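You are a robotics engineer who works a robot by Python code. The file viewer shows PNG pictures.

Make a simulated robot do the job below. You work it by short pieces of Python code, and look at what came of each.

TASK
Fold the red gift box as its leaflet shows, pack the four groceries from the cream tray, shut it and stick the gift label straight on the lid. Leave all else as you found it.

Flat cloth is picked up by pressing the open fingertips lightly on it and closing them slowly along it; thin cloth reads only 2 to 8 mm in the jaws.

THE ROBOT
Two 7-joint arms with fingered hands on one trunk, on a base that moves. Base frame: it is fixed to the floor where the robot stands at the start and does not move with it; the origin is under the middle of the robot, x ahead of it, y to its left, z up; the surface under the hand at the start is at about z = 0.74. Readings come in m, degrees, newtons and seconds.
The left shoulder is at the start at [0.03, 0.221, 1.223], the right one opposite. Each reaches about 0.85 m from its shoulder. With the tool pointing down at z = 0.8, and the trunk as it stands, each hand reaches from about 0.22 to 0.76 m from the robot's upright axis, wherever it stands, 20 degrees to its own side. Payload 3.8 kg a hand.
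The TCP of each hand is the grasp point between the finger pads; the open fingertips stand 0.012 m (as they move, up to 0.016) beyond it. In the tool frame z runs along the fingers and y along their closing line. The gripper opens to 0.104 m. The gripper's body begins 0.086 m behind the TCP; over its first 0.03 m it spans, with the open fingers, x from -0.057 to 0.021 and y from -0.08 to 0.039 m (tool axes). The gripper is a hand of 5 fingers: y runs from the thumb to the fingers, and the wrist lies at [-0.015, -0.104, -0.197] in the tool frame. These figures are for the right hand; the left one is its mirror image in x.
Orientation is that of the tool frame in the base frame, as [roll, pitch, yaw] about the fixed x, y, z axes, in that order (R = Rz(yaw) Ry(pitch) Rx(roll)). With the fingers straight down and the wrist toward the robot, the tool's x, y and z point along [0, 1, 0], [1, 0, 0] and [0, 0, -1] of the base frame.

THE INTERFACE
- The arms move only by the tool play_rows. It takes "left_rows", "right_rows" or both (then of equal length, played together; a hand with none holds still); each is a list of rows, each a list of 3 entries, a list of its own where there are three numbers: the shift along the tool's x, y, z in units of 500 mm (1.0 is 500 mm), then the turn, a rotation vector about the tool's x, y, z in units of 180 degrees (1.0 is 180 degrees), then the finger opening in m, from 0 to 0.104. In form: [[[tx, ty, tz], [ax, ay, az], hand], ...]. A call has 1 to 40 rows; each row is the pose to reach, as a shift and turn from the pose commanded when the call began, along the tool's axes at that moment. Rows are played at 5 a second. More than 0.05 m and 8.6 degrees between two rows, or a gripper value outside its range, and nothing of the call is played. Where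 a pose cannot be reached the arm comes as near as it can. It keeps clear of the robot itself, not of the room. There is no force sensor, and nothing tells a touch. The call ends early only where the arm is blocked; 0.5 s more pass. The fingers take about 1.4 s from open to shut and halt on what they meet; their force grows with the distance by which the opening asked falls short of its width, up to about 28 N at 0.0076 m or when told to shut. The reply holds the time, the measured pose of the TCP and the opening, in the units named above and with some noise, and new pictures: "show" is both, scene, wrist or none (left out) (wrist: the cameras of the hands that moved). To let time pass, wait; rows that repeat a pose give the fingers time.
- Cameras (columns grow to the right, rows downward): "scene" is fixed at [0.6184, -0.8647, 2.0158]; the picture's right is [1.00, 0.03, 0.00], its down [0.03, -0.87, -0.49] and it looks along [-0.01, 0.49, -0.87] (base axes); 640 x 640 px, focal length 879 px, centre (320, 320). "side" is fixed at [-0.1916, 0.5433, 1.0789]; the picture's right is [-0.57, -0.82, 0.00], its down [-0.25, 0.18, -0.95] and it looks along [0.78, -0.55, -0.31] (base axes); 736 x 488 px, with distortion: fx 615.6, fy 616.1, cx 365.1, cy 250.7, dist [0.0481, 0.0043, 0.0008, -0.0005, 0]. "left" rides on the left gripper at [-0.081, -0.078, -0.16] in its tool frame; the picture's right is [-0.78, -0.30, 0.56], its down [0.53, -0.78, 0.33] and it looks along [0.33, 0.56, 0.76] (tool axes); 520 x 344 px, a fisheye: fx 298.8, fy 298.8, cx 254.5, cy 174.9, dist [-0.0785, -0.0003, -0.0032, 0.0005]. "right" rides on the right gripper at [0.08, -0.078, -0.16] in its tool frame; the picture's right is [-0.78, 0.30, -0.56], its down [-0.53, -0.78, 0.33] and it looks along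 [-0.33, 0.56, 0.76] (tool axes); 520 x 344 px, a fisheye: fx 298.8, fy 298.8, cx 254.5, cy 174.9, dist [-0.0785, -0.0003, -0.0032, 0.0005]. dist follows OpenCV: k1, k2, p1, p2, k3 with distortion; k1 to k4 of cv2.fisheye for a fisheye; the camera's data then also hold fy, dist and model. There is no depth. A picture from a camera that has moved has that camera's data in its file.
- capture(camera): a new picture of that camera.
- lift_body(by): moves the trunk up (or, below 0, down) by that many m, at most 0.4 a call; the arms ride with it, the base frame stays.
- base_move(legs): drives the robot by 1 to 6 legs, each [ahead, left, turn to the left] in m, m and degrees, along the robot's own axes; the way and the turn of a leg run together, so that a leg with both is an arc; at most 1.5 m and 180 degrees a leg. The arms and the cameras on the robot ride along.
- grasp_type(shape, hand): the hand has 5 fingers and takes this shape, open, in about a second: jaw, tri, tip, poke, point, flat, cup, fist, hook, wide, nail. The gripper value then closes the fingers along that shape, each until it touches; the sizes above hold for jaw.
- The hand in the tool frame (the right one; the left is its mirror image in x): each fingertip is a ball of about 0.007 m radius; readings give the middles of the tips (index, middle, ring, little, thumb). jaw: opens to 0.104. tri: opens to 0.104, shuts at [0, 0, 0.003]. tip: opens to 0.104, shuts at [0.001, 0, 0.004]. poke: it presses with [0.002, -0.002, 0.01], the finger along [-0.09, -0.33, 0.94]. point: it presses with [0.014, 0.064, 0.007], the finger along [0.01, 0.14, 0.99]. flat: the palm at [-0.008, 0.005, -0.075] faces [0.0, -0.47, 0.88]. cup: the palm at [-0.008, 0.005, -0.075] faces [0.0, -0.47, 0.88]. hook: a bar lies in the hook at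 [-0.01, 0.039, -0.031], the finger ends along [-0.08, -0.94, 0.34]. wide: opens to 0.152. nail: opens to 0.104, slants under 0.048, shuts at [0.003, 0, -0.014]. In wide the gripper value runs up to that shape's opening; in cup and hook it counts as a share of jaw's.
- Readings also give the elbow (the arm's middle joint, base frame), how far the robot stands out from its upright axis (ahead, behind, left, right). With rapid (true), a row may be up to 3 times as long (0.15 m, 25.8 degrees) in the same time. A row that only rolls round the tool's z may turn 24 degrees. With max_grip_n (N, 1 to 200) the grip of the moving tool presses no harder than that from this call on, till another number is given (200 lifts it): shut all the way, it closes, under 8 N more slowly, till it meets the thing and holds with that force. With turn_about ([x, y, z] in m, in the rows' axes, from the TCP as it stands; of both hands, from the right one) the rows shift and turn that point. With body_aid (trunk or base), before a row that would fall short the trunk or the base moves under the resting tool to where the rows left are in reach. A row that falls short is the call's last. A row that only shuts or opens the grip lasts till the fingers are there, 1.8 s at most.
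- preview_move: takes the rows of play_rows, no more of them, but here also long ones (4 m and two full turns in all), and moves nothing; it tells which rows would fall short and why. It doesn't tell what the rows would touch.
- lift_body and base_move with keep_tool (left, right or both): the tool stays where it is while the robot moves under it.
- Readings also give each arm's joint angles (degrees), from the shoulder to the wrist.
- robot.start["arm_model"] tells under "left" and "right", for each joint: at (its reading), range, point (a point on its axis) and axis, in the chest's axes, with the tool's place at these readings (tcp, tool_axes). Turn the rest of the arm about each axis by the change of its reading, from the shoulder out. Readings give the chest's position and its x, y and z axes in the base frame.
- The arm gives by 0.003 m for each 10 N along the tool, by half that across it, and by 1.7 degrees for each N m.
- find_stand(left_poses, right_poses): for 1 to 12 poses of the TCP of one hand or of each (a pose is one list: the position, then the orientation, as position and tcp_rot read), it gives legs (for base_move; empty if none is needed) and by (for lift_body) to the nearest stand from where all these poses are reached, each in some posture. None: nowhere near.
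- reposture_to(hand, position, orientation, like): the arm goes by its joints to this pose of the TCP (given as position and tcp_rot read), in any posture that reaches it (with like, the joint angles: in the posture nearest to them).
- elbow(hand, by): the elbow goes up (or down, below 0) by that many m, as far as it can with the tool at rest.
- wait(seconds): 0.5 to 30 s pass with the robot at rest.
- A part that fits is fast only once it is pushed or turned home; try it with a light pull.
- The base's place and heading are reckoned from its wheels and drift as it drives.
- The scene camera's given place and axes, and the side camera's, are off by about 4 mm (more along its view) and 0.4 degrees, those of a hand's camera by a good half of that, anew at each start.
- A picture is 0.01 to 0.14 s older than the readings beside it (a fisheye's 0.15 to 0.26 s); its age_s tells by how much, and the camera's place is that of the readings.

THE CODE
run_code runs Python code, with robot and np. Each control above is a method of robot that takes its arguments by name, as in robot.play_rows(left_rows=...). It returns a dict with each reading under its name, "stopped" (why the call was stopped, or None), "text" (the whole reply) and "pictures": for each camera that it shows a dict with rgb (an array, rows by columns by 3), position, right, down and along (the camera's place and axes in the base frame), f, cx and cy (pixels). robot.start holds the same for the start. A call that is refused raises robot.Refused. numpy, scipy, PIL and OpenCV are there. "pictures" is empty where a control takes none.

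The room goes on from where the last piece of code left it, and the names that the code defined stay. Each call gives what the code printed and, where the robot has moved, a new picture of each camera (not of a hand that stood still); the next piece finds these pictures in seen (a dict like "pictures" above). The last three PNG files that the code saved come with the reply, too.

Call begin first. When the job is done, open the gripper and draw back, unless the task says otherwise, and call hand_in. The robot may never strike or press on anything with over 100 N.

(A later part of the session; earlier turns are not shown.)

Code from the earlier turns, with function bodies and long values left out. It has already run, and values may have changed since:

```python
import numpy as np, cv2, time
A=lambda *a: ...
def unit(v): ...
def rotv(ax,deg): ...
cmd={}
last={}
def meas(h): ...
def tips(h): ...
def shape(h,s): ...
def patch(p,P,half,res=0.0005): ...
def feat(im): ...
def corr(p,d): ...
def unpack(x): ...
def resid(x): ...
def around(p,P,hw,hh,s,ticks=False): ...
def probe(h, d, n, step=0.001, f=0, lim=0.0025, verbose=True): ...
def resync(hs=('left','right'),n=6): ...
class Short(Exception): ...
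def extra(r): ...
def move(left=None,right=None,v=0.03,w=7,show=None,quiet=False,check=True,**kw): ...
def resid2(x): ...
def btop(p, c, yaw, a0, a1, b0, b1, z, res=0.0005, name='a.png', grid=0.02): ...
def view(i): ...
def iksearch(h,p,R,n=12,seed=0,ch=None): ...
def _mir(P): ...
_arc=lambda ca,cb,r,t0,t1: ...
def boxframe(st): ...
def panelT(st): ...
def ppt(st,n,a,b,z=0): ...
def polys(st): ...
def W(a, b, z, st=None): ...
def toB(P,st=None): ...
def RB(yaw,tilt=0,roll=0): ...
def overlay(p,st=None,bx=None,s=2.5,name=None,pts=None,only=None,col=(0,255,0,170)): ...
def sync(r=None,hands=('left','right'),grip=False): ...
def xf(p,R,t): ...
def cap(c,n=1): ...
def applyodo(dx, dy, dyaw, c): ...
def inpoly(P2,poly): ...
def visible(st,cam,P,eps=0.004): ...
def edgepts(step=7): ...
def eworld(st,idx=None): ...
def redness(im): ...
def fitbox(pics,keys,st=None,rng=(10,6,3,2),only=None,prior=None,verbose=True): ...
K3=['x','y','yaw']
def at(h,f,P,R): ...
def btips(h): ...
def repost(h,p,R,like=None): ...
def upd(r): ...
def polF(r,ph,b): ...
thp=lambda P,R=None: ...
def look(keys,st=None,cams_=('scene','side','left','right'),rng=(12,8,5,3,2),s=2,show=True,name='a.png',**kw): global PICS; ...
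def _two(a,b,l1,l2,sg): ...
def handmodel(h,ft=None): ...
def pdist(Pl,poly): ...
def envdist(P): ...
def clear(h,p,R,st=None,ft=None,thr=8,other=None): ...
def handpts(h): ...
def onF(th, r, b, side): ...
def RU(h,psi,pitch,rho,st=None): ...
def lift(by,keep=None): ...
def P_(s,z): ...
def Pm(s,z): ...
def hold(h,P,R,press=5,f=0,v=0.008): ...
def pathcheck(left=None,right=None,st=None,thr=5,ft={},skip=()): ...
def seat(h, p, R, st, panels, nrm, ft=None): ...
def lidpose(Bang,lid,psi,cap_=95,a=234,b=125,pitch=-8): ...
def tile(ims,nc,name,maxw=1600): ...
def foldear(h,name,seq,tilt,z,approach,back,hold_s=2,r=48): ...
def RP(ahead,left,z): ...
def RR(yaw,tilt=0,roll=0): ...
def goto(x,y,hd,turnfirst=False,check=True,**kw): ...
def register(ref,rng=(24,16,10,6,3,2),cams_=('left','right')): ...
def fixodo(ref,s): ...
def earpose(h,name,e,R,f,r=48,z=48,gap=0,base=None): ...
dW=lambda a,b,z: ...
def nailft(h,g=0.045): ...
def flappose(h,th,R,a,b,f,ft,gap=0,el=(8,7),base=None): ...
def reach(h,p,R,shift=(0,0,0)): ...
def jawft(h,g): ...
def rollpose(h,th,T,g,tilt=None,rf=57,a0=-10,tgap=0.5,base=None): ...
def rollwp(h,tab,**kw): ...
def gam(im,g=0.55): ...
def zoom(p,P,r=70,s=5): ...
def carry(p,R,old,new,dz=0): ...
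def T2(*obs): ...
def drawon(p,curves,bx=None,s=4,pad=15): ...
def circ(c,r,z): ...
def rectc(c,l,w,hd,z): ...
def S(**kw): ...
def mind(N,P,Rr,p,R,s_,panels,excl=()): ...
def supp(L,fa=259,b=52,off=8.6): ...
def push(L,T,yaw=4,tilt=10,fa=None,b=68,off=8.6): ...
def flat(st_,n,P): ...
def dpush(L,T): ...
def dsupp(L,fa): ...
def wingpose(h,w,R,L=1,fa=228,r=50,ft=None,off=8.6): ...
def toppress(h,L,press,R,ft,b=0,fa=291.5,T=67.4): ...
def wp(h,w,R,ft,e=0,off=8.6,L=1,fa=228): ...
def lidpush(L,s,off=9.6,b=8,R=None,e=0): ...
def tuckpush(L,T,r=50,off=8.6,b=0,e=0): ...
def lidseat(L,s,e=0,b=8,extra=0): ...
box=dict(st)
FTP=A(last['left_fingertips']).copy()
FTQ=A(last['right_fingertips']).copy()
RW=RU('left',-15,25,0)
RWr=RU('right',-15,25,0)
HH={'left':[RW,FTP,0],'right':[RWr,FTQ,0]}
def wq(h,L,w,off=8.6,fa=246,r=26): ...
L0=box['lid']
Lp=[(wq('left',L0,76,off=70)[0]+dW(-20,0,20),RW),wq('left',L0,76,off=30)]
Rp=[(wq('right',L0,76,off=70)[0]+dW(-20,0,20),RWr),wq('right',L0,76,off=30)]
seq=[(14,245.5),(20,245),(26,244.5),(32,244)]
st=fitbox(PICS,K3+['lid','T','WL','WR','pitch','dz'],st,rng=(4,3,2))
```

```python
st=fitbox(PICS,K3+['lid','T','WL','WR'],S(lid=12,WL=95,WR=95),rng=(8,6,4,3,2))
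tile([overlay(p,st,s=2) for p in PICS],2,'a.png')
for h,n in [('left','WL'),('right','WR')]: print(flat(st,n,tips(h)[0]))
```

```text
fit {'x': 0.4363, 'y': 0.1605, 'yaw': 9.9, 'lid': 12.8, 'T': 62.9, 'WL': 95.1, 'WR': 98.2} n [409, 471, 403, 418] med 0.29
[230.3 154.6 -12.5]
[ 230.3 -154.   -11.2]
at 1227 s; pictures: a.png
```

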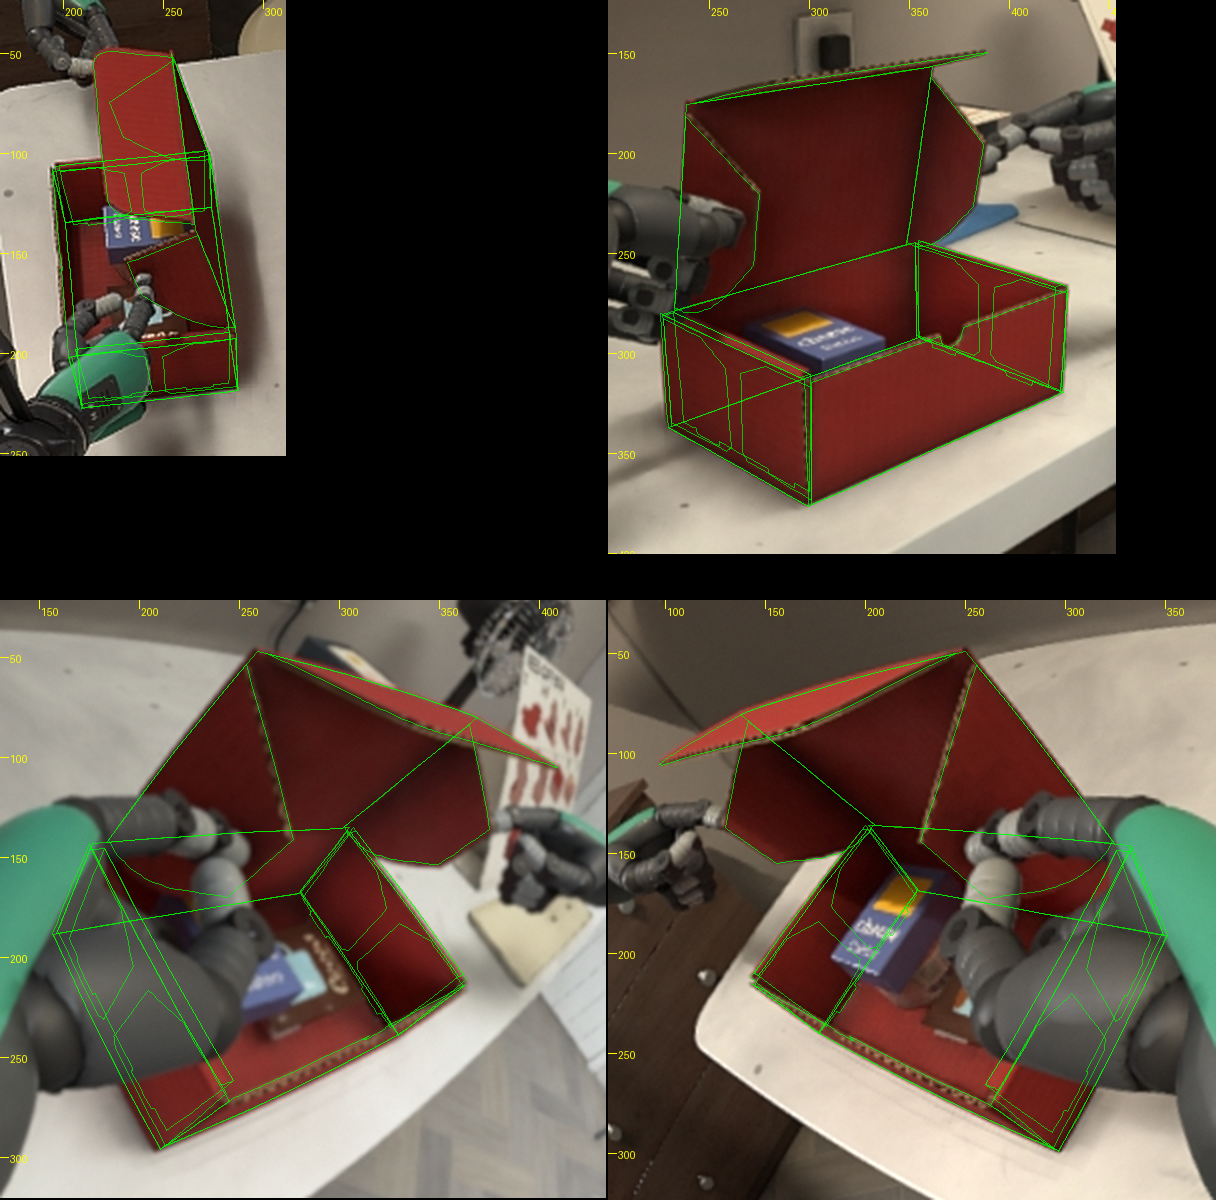

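```python
box=dict(st)
move(left=[(cmd['left'][0]+dW(0,25,0),)],right=[(cmd['right'][0]+dW(0,-25,0),)],v=0.005)
move(left=[(cmd['left'][0]+dW(0,60,20),)],right=[(cmd['right'][0]+dW(0,-60,20),)],v=0.02)
upd(robot.wait(seconds=0.7))
st=look(K3+['lid','T','WL','WR'],S(lid=10,WL=77,WR=77),rng=(8,6,4,3,2)); box=dict(st)
def grip2(h,L,T,w,psi=15,pitch=32,g=0.05,rt=24,ft=None,up=0,out=0):
    sg=1 if h=='left' else -1; n='WL' if h=='left' else 'WR'; s_=S(**{'lid':L,'T':T,n:w}); ft=jawft(h,g) if ft is None else ft
    lean=L+box['B']-90
    R=rotv(dW(0,1,0),-(lean-16)+1e-9)@RU(h,psi,pitch,-90)
    p=ppt(s_,'T',278.5+rt,sg*72,-8.6-up)-R@ft[0]; bb=unit(dW(0,sg,0))
    for _ in range(3):
        d=flat(s_,n,p+R@ft[4])[2]; p=p+bb*(d+9.6+out)/1000
    return p,R
for psi in (0,15,30):
  for h in ('left','right'):
    n='WL' if h=='left' else 'WR'
    for L in (11,32,52):
        p,R=grip2(h,L,72,96,psi); s_=S(lid=L,T=72,WL=96,WR=96); ft=jawft(h,0.05)
        print(psi,h,L,flat(s_,'T',p+R@ft[0]),flat(s_,'T',p+R@ft[1]),flat(s_,n,p+R@ft[4]),np.round(toB(p+R@A(0,-0.104,-0.197))),reach(h,p,R),clear(h,p,R,s_,ft,thr=8))
```

```text
L p [0.3486 0.2983 0.8752] rpy [179.5  65.1  84.4] g 0.0001 err mm [-1.   2.6 -0.9] deg [-0.1 -0.2 -0.1] J [10, 62, -38, 104, 139, -26, -22]
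R p [0.4002 0.0039 0.8784] rpy [179.9 -64.8 115.1] g 0.096 err mm [0.5 0.2 0.2] deg [-0.2 -0.1  0.1] J [30, 59, -51, 86, 144, -47, -26]
L p [0.3381 0.3565 0.8951] rpy [179.5  65.   84.4] g 0.0001 err mm [-1.   1.7 -1. ] deg [-0.  -0.2 -0.1] J [-3, 66, -22, 103, 142, -35, -23]
R p [ 0.4091 -0.0545  0.8992] rpy [179.9 -64.8 115.1] g 0.096 err mm [-1.   0.9  1. ] deg [-0.2 -0.1  0.1] J [28, 62, -44, 81, 144, -56, -27]
fit {'x': 0.4363, 'y': 0.1606, 'yaw': 10.0, 'lid': 9.7, 'T': 61.8, 'WL': 76.3, 'WR': 79.0} n [466, 493, 417, 398] med 0.46
0 left 11 [302.5  69.2  -8.6] [285.5  68.9  -9.6] [241.4 125.7  -9.6] [ 31. 311. 212.] ([31, 26, -24, 66, 129, -75, -90], 0.0) lid:middletip+3,ringtip+7 | WL:thtip+0 | T:indextip+0,middletip+1,ringtip+7
0 left 32 [302.5  69.2  -8.6] [285.5  68.9  -9.6] [241.4 125.7  -9.6] [-15. 311. 188.] ([21, 27, -20, 77, 127, -75, -110], 0.0) lid:middletip+3,ringtip+7 | WL:thtip+0 | T:indextip+0,middletip+1,ringtip+7
0 left 52 [302.5  69.2  -8.6] [285.5  68.9  -9.6] [241.4 125.7  -9.6] [-48. 311. 152.] ([13, 26, -16, 80, 123, -77, -133], 0.0) lid:middletip+3,ringtip+7 | WL:thtip+0 | T:indextip+0,middletip+1,ringtip+7
0 right 11 [302.5 -69.2  -8.6] [285.5 -68.9  -9.6] [ 241.4 -125.7   -9.6] [  31. -311.  212.] ([53, 21, -39, 34, 137, -94, -99], 0.0) lid:middletip+3,ringtip+7 | WR:thtip+0 | T:indextip+0,middletip+1,ringtip+7
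0 right 32 [302.5 -69.2  -8.6] [285.5 -68.9  -9.6] [ 241.4 -125.7   -9.6] [ -15. -311.  188.] ([39, 28, -35, 54, 136, -91, -117], 0.0) lid:middletip+3,ringtip+7 | WR:thtip+0 | T:indextip+0,middletip+1,ringtip+7
0 right 52 [302.5 -69.2  -8.6] [285.5 -68.9  -9.6] [ 241.4 -125.7   -9.6] [ -48. -311.  152.] ([32, 29, -32, 59, 133, -92, -139], 0.0) lid:middletip+3,ringtip+7 | WR:thtip+0 | T:indextip+0,middletip+1,ringtip+7
15 left 11 [302.5  67.9  -8.6] [286.   72.   -9.6] [244.  134.6  -9.6] [-32. 303. 218.] ([17, 30, -19, 86, 127, -54, -86], 0.0) lid:middletip+4,ringtip+6 | WL:thtip+0 | T:indextip+0,middletip+1,ringtip+6
15 left 32 [302.5  67.9  -8.6] [286.   72.   -9.6] [244.  134.6  -9.6] [-76. 303. 172.] ([7, 25, -13, 89, 127, -60, -113], 0.0) lid:middletip+4,ringtip+6 | WL:thtip+0 | T:indextip+0,middletip+1,ringtip+6
15 left 52 [302.5  67.9  -8.6] [286.   72.   -9.6] [244.  134.6  -9.6] [-100.  303.  116.] ([2, 19, -9, 85, 126, -71, -139], 0.0) lid:middletip+4,ringtip+6 | WL:thtip+0 | T:indextip+0,middletip+1,ringtip+6
15 right 11 [302.5 -67.9  -8.6] [286.  -72.   -9.6] [ 244.  -134.6   -9.6] [ -32. -303.  218.] ([35, 33, -33, 66, 139, -69, -93], 0.0) lid:middletip+4,ringtip+6 | WR:thtip+0 | T:indextip+0,middletip+1,ringtip+6
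15 right 32 [302.5 -67.9  -8.6] [286.  -72.   -9.6] [ 244.  -134.6   -9.6] [ -76. -303.  172.] ([24, 33, -27, 71, 140, -74, -118], 0.0001) lid:middletip+4,ringtip+6 | WR:thtip+0 | T:indextip+0,middletip+1,ringtip+6
15 right 52 [302.5 -67.9  -8.6] [286.  -72.   -9.6] [ 244.  -134.6   -9.6] [-100. -303.  116.] ([19, 29, -24, 67, 139, -83, -143], 0.0) lid:middletip+4,ringtip+6 | WR:thtip+0 | T:indextip+0,middletip+1,ringtip+6
30 left 11 [302.5  69.   -8.6] [287.7  77.3  -9.5] [246.5 143.3  -9.6] [-91. 282. 225.] ([6, 32, -17, 101, 121, -33, -83], 0.0) lid:middletip+5,ringtip+5 | WL:thtip+0 | T:indextip+0,middletip+1,ringtip+5
30 left 32 [302.5  69.   -8.6] [287.7  77.3  -9.5] [246.5 143.3  -9.6] [-133.  282.  157.] ([-5, 18, -7, 99, 125, -49, -118], 0.0) lid:middletip+5,ringtip+5 | WL:thtip+0 | T:indextip+0,middletip+1,ringtip+5
30 left 52 [302.5  69.   -8.6] [287.7  77.3  -9.5] [246.5 143.3  -9.6] [-148.  282.   82.] ([-6, 9, -2, 87, 128, -68, -147], 0.0) lid:middletip+5,ringtip+5 | WL:thtip+0 | T:indextip+0,middletip+1,ringtip+5
30 right 11 [302.5 -69.   -8.6] [287.7 -77.3  -9.5] [ 246.5 -143.3   -9.6] [ -91. -282.  225.] ([22, 39, -28, 86, 139, -47, -92], 0.0) lid:middletip+5,ringtip+5 | WR:thtip+0 | T:indextip+0,middletip+1,ringtip+5
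30 right 32 [302.5 -69.   -8.6] [287.7 -77.3  -9.5] [ 246.5 -143.3   -9.6] [-133. -282.  157.] ([10, 32, -19, 84, 143, -58, -122], 0.0) lid:middletip+5,ringtip+5 | WR:thtip+0 | T:indextip+0,middletip+1,ringtip+5
30 right 52 [302.5 -69.   -8.6] [287.7 -77.3  -9.5] [ 246.5 -143.3   -9.6] [-148. -282.   82.] ([8, 24, -16, 72, 144, -76, -148], 0.0001) lid:middletip+5,ringtip+5 | WR:thtip+0 | T:indextip+0,middletip+1,ringtip+5
at 1231 s; pictures: scene, right, left, side, a.png
```

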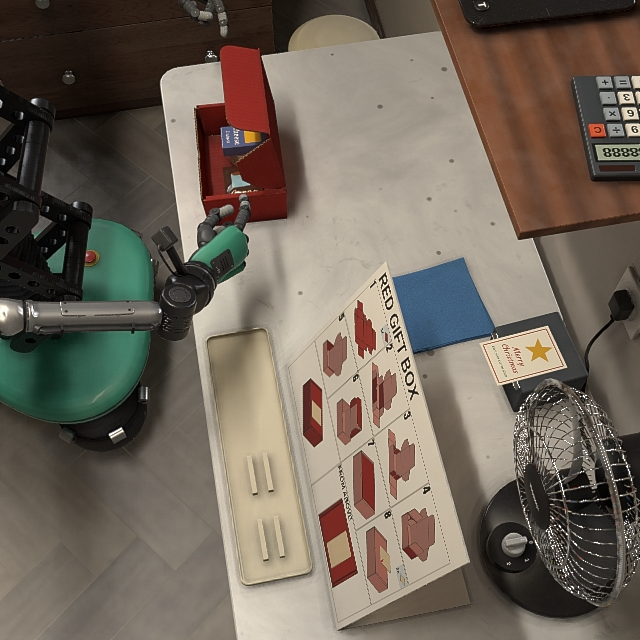

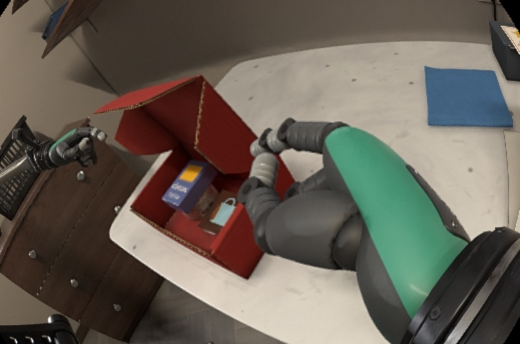

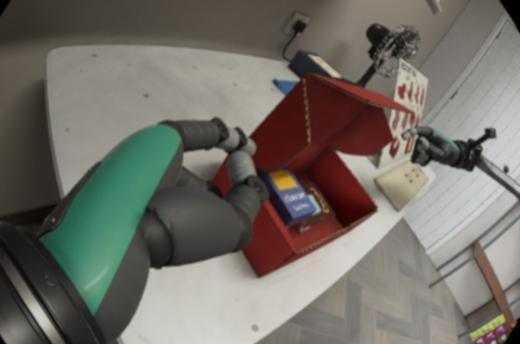

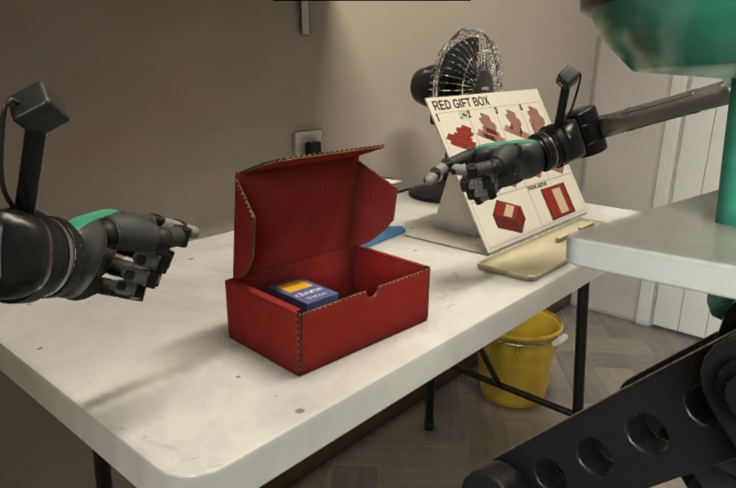

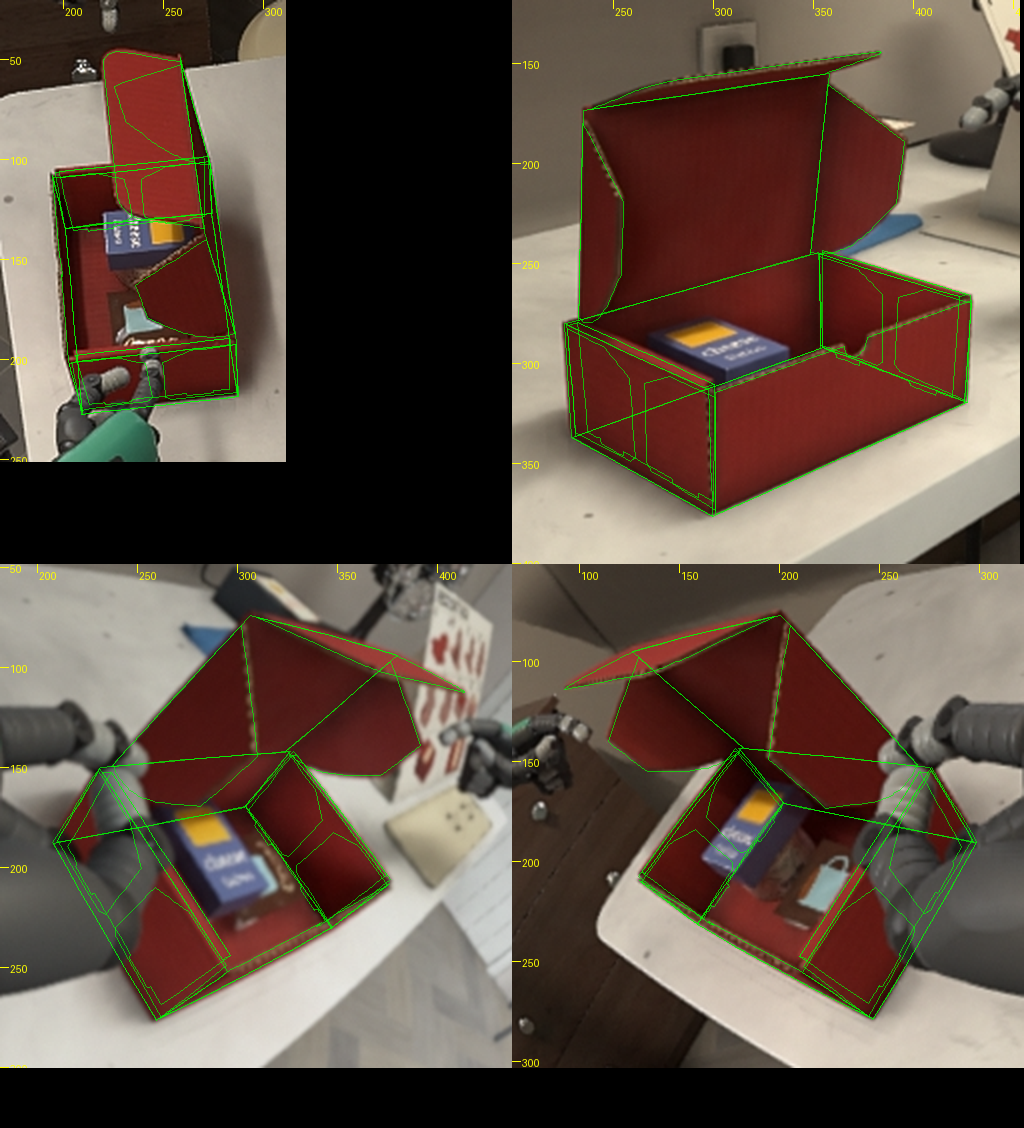

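```python
shape('left','jaw'); shape('right','jaw')
L0=9.7; T0=63; G2=0.05; PSI=12
FT2={h:jawft(h,G2) for h in cmd}; E2={h:0 for h in cmd}
def g2(h,L,T,w,up=0,out=0):
    p,R=grip2(h,L,T,w,PSI,ft=FT2[h],up=up,out=out); return (p+E2[h],R,G2)
P_={h:[g2(h,L0,T0,76,up=20,out=80),g2(h,L0,T0,76,up=12,out=25)] for h in cmd}
pathcheck(**P_,ft=FT2,thr=12)
move(**P_)
move(**{h:[g2(h,L0,T0,76,up=7,out=6)] for h in cmd},v=0.008)
for h,n in [('left','WL'),('right','WR')]:
    FT2[h]=A(last[h+'_fingertips']).copy(); E2[h]=cmd[h][0]-meas(h)[0]; print(E2[h],flat(box,n,tips(h)[4]),flat(box,'T',tips(h)[:2]))
move(**{h:[g2(h,L0,T0,w,up=5) for w in (76,86,97)] for h in cmd},v=0.002)
upd(robot.wait(seconds=0.5))
st=look(K3+['lid','T','WL','WR'],S(WL=96,WR=96),rng=(8,6,4,3,2))
for h,n in [('left','WL'),('right','WR')]: print(flat(st,n,tips(h)[4]),flat(st,'T',tips(h)[:2]))
```

```text
check left {}
check right {}
L p [0.4451 0.2926 0.9513] rpy [123.4   7.4  21.8] g 0.0506 err mm [-2.5  2.6 -0.9] deg [-0.2 -0.  -0.2] J [21, 34, -18, 82, 130, -62, -84]
R p [0.4905 0.0434 0.9527] rpy [123.8  -7.3 177.9] g 0.0493 err mm [-0.5  0.8  0.5] deg [-0.2 -0.   0.1] J [42, 32, -33, 57, 139, -79, -91]
L p [0.4488 0.2724 0.948 ] rpy [123.4   7.4  21.8] g 0.0506 err mm [-0.4  1.3  0.6] deg [-0.2 -0.  -0.2] J [21, 32, -19, 82, 129, -60, -85]
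R p [0.4854 0.0624 0.9475] rpy [123.6  -7.3 177.8] g 0.0494 err mm [-0.7  1.4  0.1] deg [-0. -0. -0.] J [40, 31, -33, 59, 138, -76, -91]
[ 0.0004 -0.0013 -0.0006] [252.  133.4 -17.6] [[303.3  87.1 -16.2]
 [286.6  90.7 -19.4]]
[ 0.0007 -0.0014 -0.0001] [ 251.4 -131.8  -16. ] [[302.6 -84.4 -15.7]
 [287.6 -87.9 -18.8]]
L p [0.4518 0.2543 0.9445] rpy [123.5   7.4  22. ] g 0.0506 err mm [-0.2  2.9  0.2] deg [-0.1  0.  -0. ] J [22, 30, -20, 82, 127, -58, -84]
R p [0.4816 0.0772 0.9444] rpy [123.9  -7.3 177.8] g 0.0497 err mm [-0.5  0.1 -0.6] deg [-0.3 -0.   0. ] J [39, 30, -33, 61, 137, -74, -91]
fit {'x': 0.4356, 'y': 0.1607, 'yaw': 9.6, 'lid': 8.7, 'T': 64.8, 'WL': 95.0, 'WR': 92.6} n [299, 463, 349, 325] med 0.45
[247.9 129.9 -10.1] [[303.4  68.8 -12.8]
 [286.6  72.6 -15.3]]
[ 247.8 -129.6   -8.8] [[302.9 -69.2 -12.5]
 [287.8 -72.6 -15. ]]
at 1241 s; pictures: scene, right, left, side, a.png
```

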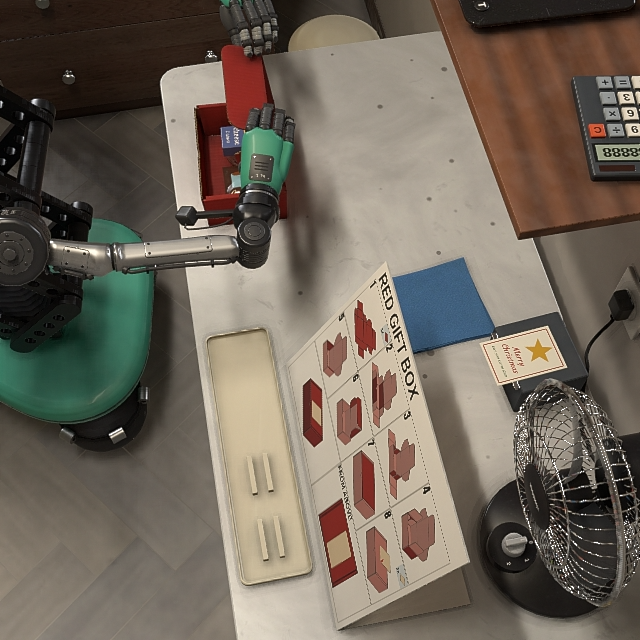

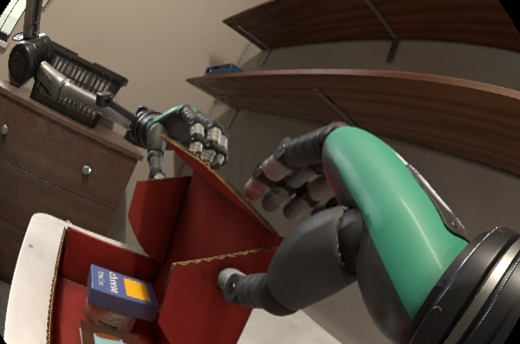

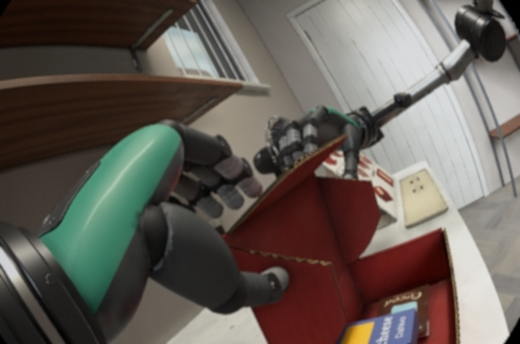

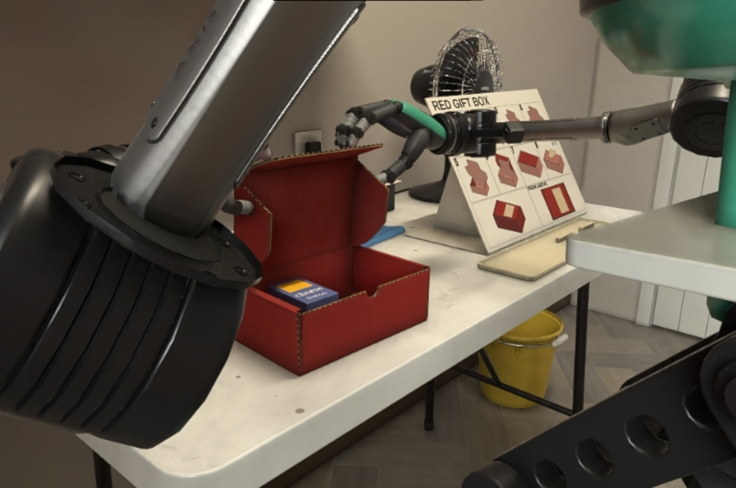

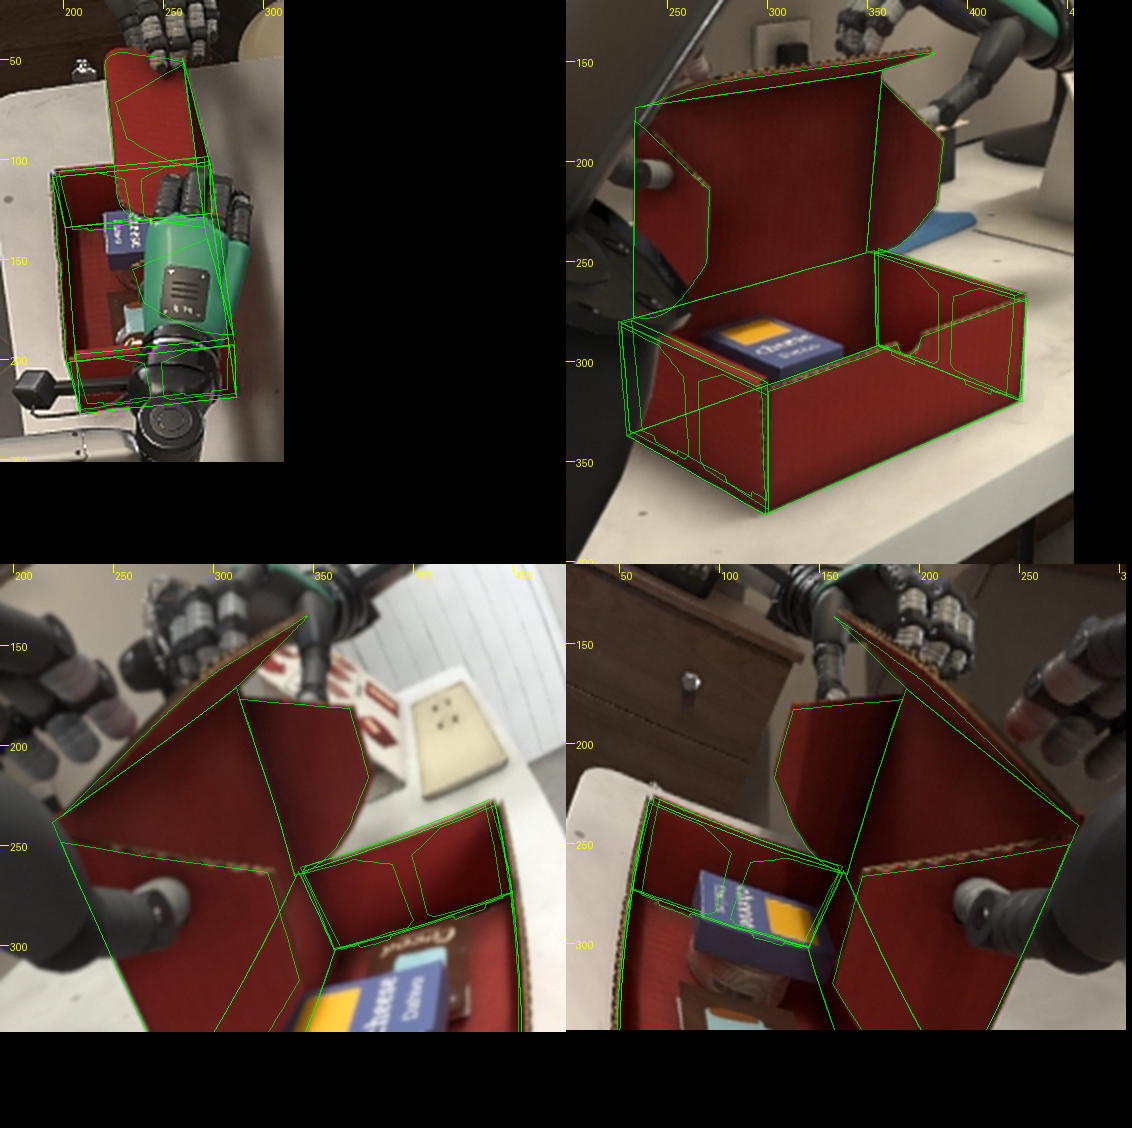

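```python
move(**{h:[g2(h,L,T,99,up=u) for L,T,u in [(9.7,63,0),(12,66,0),(16,67,0),(20,68,0),(24,68,0)]] for h in cmd},v=0.002)
upd(robot.wait(seconds=0.5))
def bestlook(keys,Ls,base,**kw):
    global PICS
    PICS=[cap(c) for c in ('scene','side','left','right')]
    outs=[]
    for L in Ls:
        d=dict(base); d['lid']=L; outs.append(fitbox(PICS,keys,d,rng=(8,6,4,3,2)))
    return outs
o=bestlook(K3+['lid','T','WL','WR'],[15,23],S(WL=96,WR=96,T=70))
tile([overlay(p,o[1],s=2) for p in PICS],2,'a.png')
```

```text
L p [0.4209 0.247  0.9226] rpy [120.3  -6.5  22.1] g 0.0506 err mm [-0.2  2.7 -0.8] deg [-0.3  0.   0.1] J [13, 28, -17, 86, 128, -60, -102]
R p [0.4515 0.0763 0.9235] rpy [120.9   6.6 178.1] g 0.0503 err mm [ 0.9  2.9 -0.3] deg [-0.3  0.1  0.2] J [31, 32, -29, 67, 138, -75, -107]
fit {'x': 0.4355, 'y': 0.1608, 'yaw': 9.5, 'lid': 23.8, 'T': 57.9, 'WL': 98.0, 'WR': 95.3} n [368, 295, 322, 349] med 0.37
fit {'x': 0.4355, 'y': 0.1607, 'yaw': 9.5, 'lid': 23.8, 'T': 69.8, 'WL': 97.9, 'WR': 95.3} n [369, 304, 347, 366] med 0.37
at 1247 s; pictures: scene, right, left, side, a.png
```

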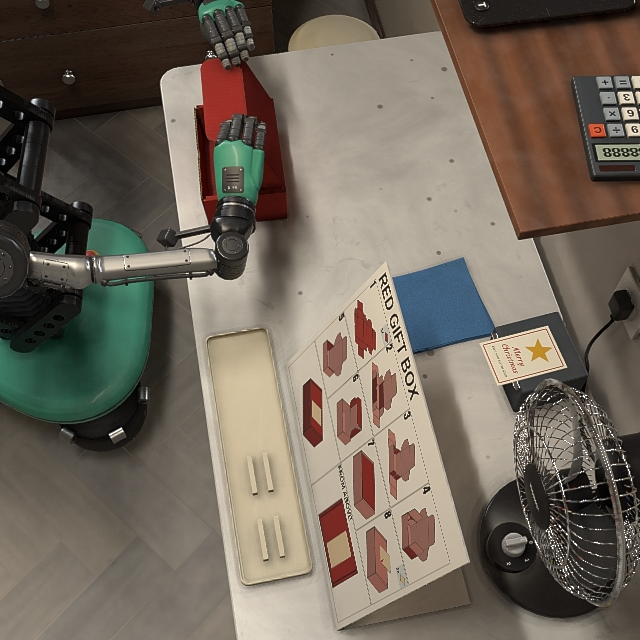

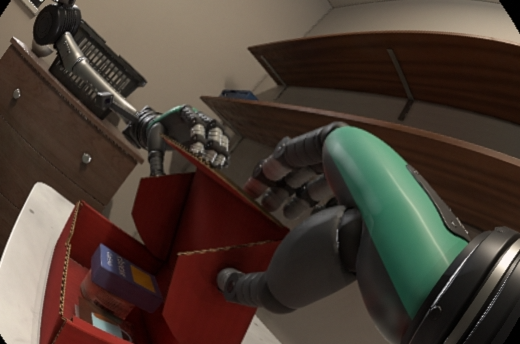

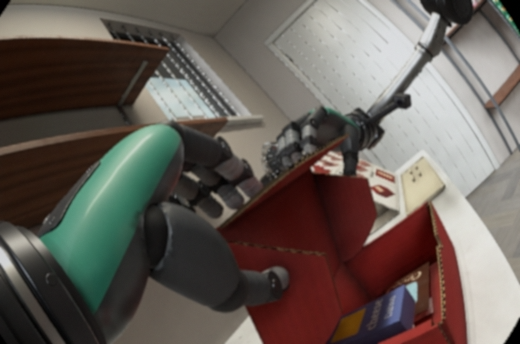

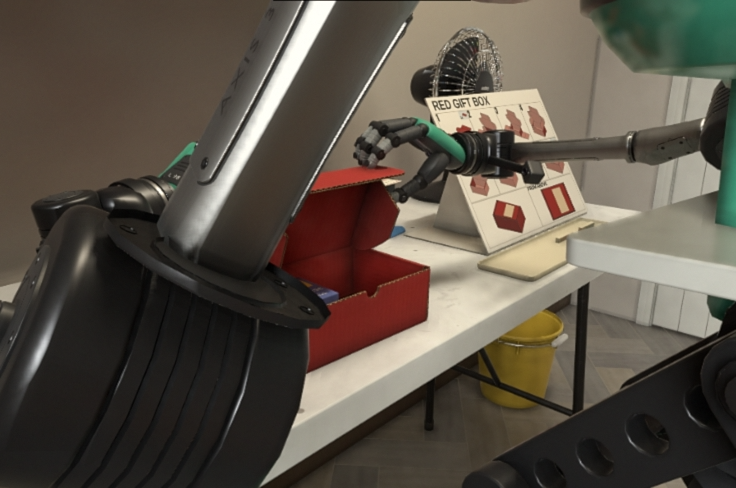

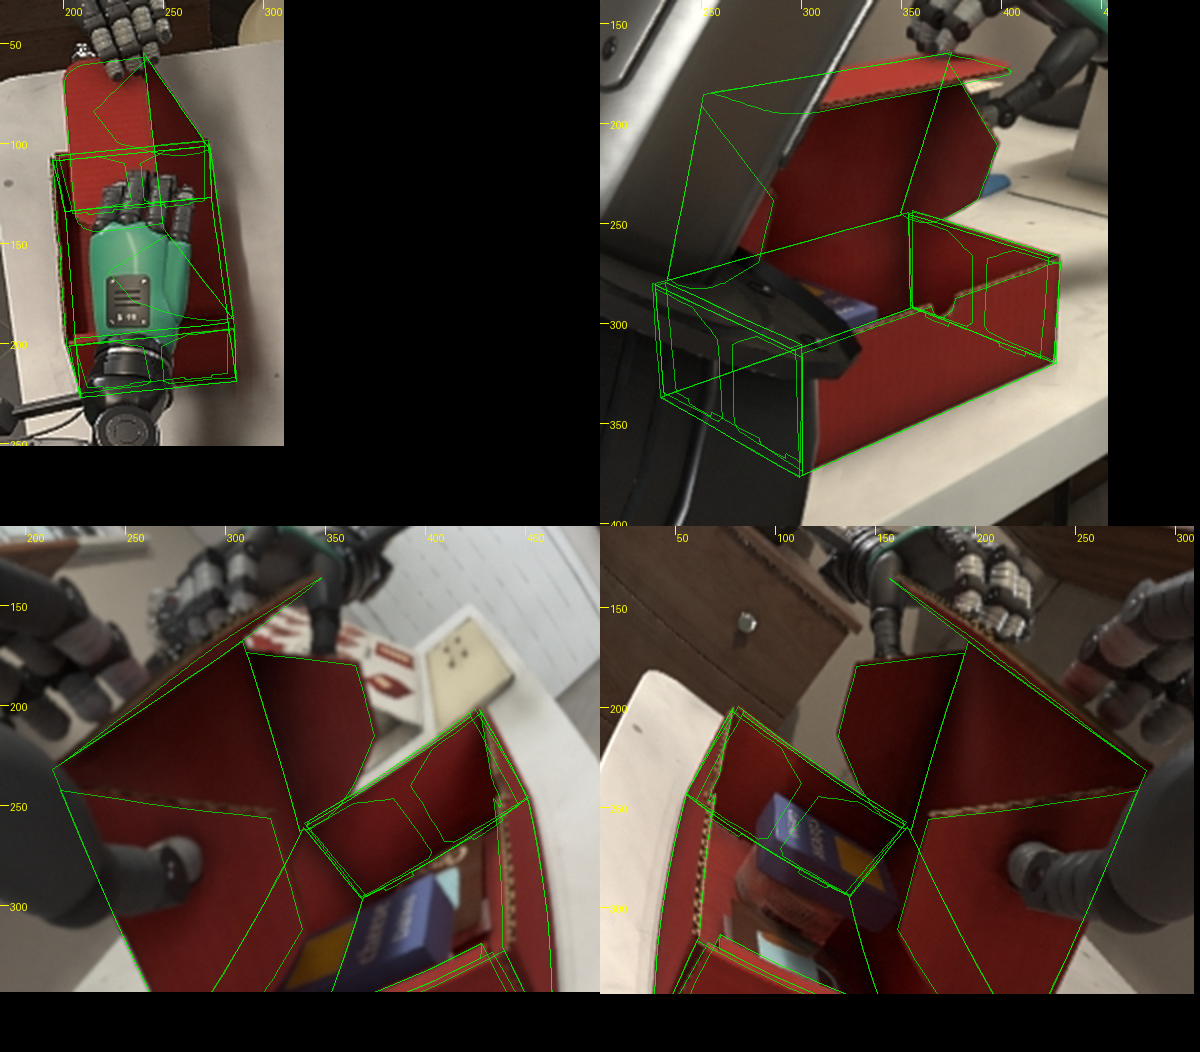

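```python
box=dict(o[1])
P_={h:[g2(h,L,69,98) for L in (30,36,42,48,52,56)] for h in cmd}
for h in cmd: print(h,clear(h,*P_[h][-1][:2],S(lid=56,T=69),FT2[h],thr=25),reach(h,*P_[h][-1][:2]))
move(**P_,v=0.003)
upd(robot.wait(seconds=0.5))
o=bestlook(K3+['lid','T','WL','WR'],[55],S(WL=96,WR=96,T=71))
tile([overlay(p,o[0],s=2) for p in PICS],2,'a.png')
print(last['left_elbow'],last['right_elbow'])
```

```text
left FL:thtip+20,th2+21 | lid:middletip+3,ringtip+7,indextip+17 | WL:thtip-1,th2+19,ringtip+23 | T:indextip-1,middletip+1,ringtip+7 | SL:thtip+15,th2+16 | ML:thtip+15,th2+16 | IL:thtip+16,th2+20 ([5, 21, -12, 82, 127, -73, -144], 0.0)
right FR:thtip+20,th2+23 | lid:middletip+4,ringtip+7,indextip+17 | WR:thtip+0,ringtip+20,th2+20 | T:indextip+0,middletip+1,ringtip+7 | SR:thtip+16,th2+18 | MR:thtip+16,th2+18 | IR:thtip+17,th2+22 ([20, 28, -24, 64, 137, -86, -147], 0.0)
L p [0.374  0.2399 0.8699] rpy [112.5 -37.5  24.9] g 0.0506 err mm [-1.5  2.4  1.3] deg [-0.1  0.3  0.1] J [4, 21, -11, 82, 127, -73, -144]
R p [0.4028 0.0662 0.8684] rpy [113.1  37.8 174.5] g 0.0501 err mm [-1.3  1.  -0.2] deg [-0.5  0.  -0.1] J [20, 28, -24, 65, 136, -86, -147]
fit {'x': 0.4336, 'y': 0.1633, 'yaw': 9.7, 'lid': 56.4, 'T': 72.0, 'WL': 83.4, 'WR': 98.1} n [282, 60, 250, 291] med 0.46
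[-0.0145  0.4622  0.9518] [ 0.1011 -0.2007  0.983 ]
at 1254 s; pictures: scene, right, left, side, a.png
```

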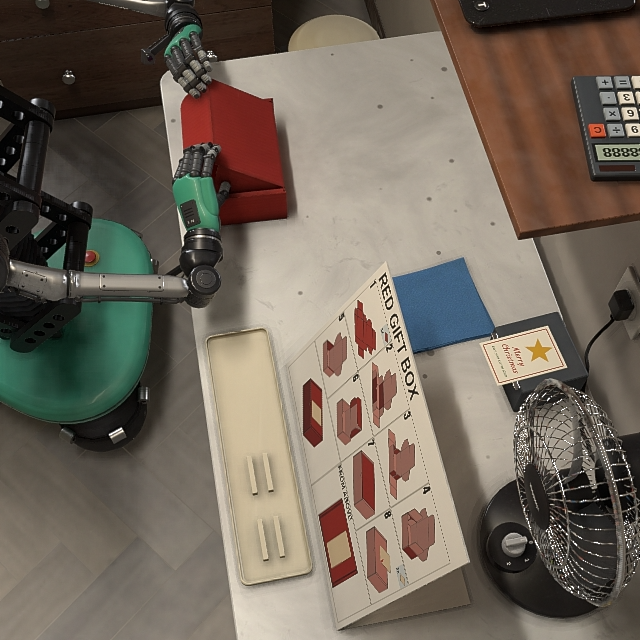

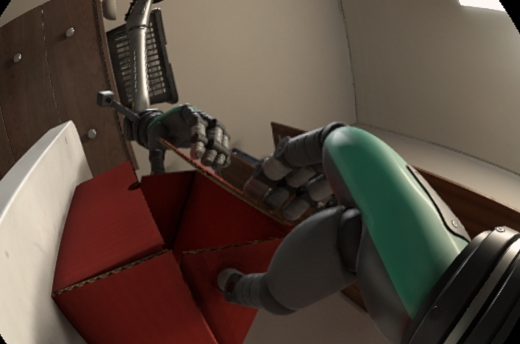

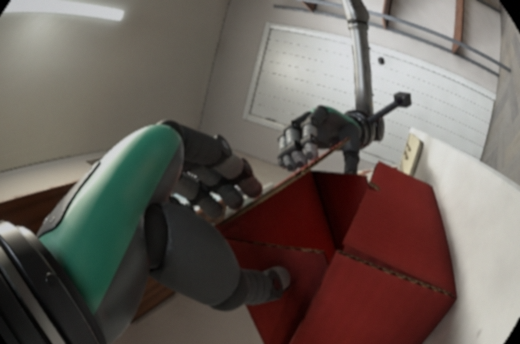

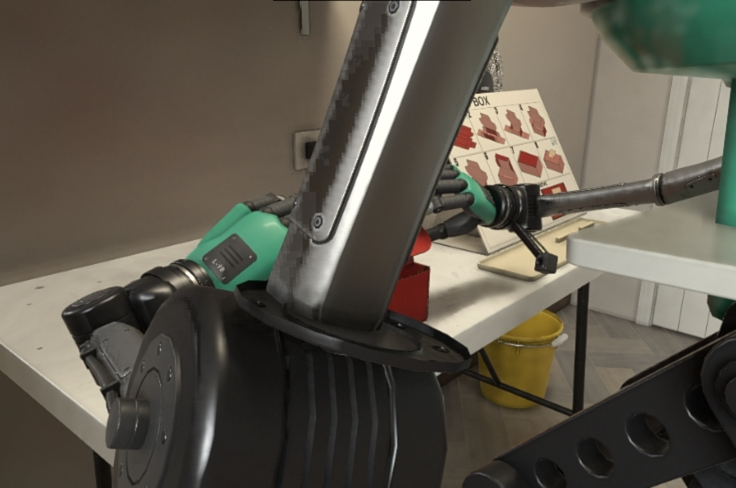

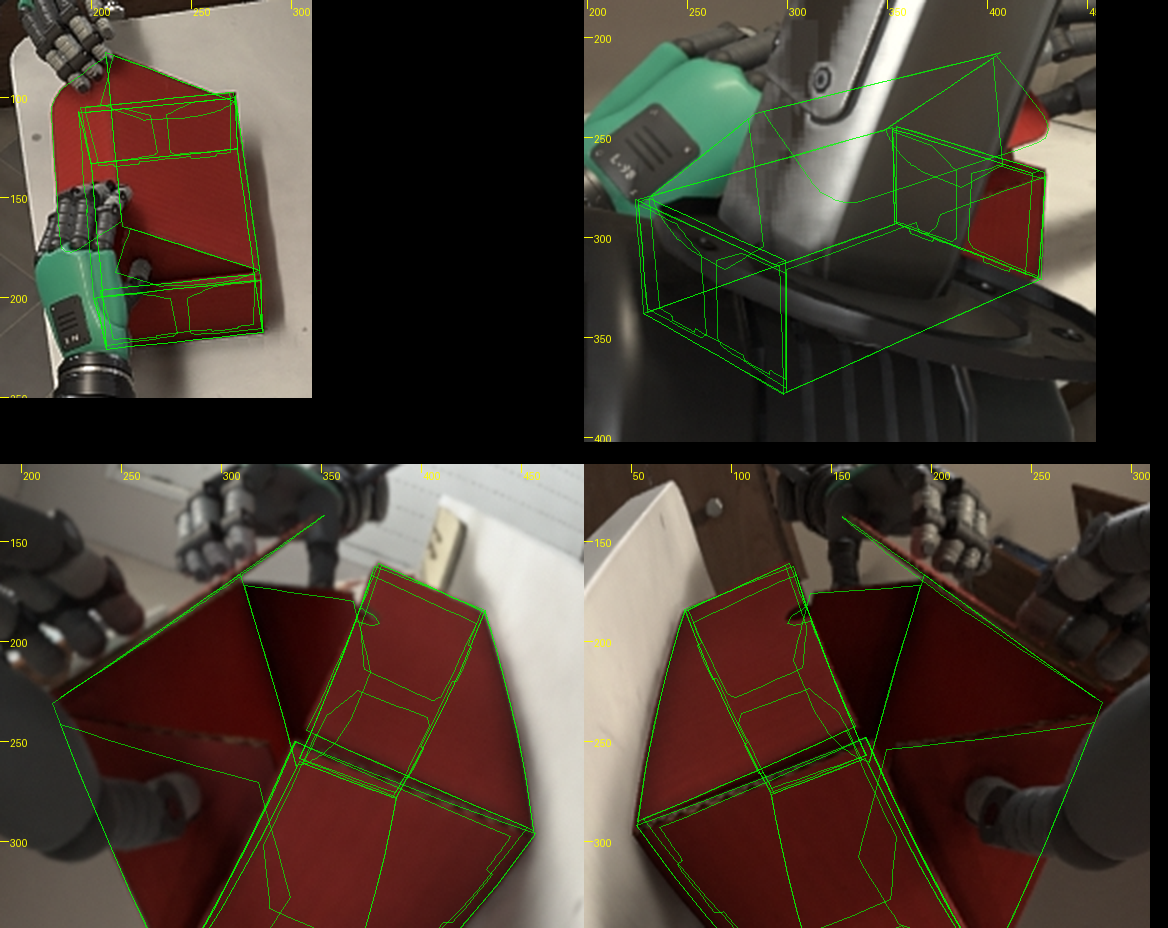

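```python
move(**{h:[g2(h,56,69,88,out=4)] for h in cmd},v=0.002)
move(**{h:[g2(h,L,T,88,out=5,up=u) for L,T,u in [(54,66,2),(51,63,4),(48,62,6),(45,62,10)]] for h in cmd},v=0.003)
move(**{h:[g2(h,40,62,88,out=50,up=20)] for h in cmd},v=0.012)
move(left=[(W(-90,220,220),RB(-60,25))],right=[(W(-110,-220,220),RB(60,25))])
upd(robot.wait(seconds=0.7))
o=bestlook(K3+['lid','T','WL','WR'],[42,50],S(WL=88,WR=88,T=64))
tile([overlay(p,o[1],s=2) for p in PICS],2,'a.png')
```

```text
L p [0.3733 0.2493 0.8671] rpy [112.5 -37.5  24.8] g 0.0506 err mm [-0.5  1.7 -1.5] deg [-0.1  0.3  0. ] J [4, 22, -10, 82, 127, -74, -144]
R p [0.4052 0.0562 0.8685] rpy [113.1  37.7 174.5] g 0.0497 err mm [-0.6  1.  -0.1] deg [-0.5  0.1 -0.1] J [20, 29, -23, 64, 137, -87, -146]
L p [0.3817 0.2518 0.9023] rpy [115.8 -27.1  23. ] g 0.0503 err mm [-1.3  1.9 -0.5] deg [0.  0.1 0. ] J [5, 26, -12, 89, 129, -68, -128]
R p [0.4145 0.0566 0.9028] rpy [116.3  27.1 176.4] g 0.0502 err mm [-0.8  0.7 -0.2] deg [-0.5  0.1  0.1] J [21, 32, -23, 71, 138, -81, -130]
L p [0.3806 0.2971 0.9216] rpy [116.8 -22.2  22.7] g 0.0503 err mm [-1.1  1.9 -0.1] deg [-0.2 -0.   0.1] J [4, 30, -8, 89, 132, -70, -120]
R p [0.4293 0.0135 0.9213] rpy [117.3  22.2 176.7] g 0.0502 err mm [ 0.6  0.8 -0.7] deg [-0.3  0.1  0.1] J [24, 36, -22, 68, 141, -84, -124]
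L p [0.3102 0.3646 0.9602] rpy [154.9   0.2  39.3] g 0.0503 err mm [-0.   1.9 -0.3] deg [-0.2  0.1 -0.2] J [-40, 73, 23, 130, 111, -29, -52]
R p [ 0.363  -0.0749  0.9612] rpy [155.2  -0.1 159.4] g 0.0502 err mm [-0.5 -0.5  0.7] deg [-0.2  0.2 -0.1] J [-22, 81, 8, 115, 137, -42, -77]
fit {'x': 0.4359, 'y': 0.162, 'yaw': 10.4, 'lid': 44.8, 'T': 63.9, 'WL': 94.7, 'WR': 90.1} n [391, 417, 366, 406] med 0.48
fit {'x': 0.4358, 'y': 0.162, 'yaw': 10.4, 'lid': 44.8, 'T': 63.9, 'WL': 91.7, 'WR': 90.0} n [391, 413, 369, 406] med 0.48
at 1263 s; pictures: scene, right, left, side, a.png
```

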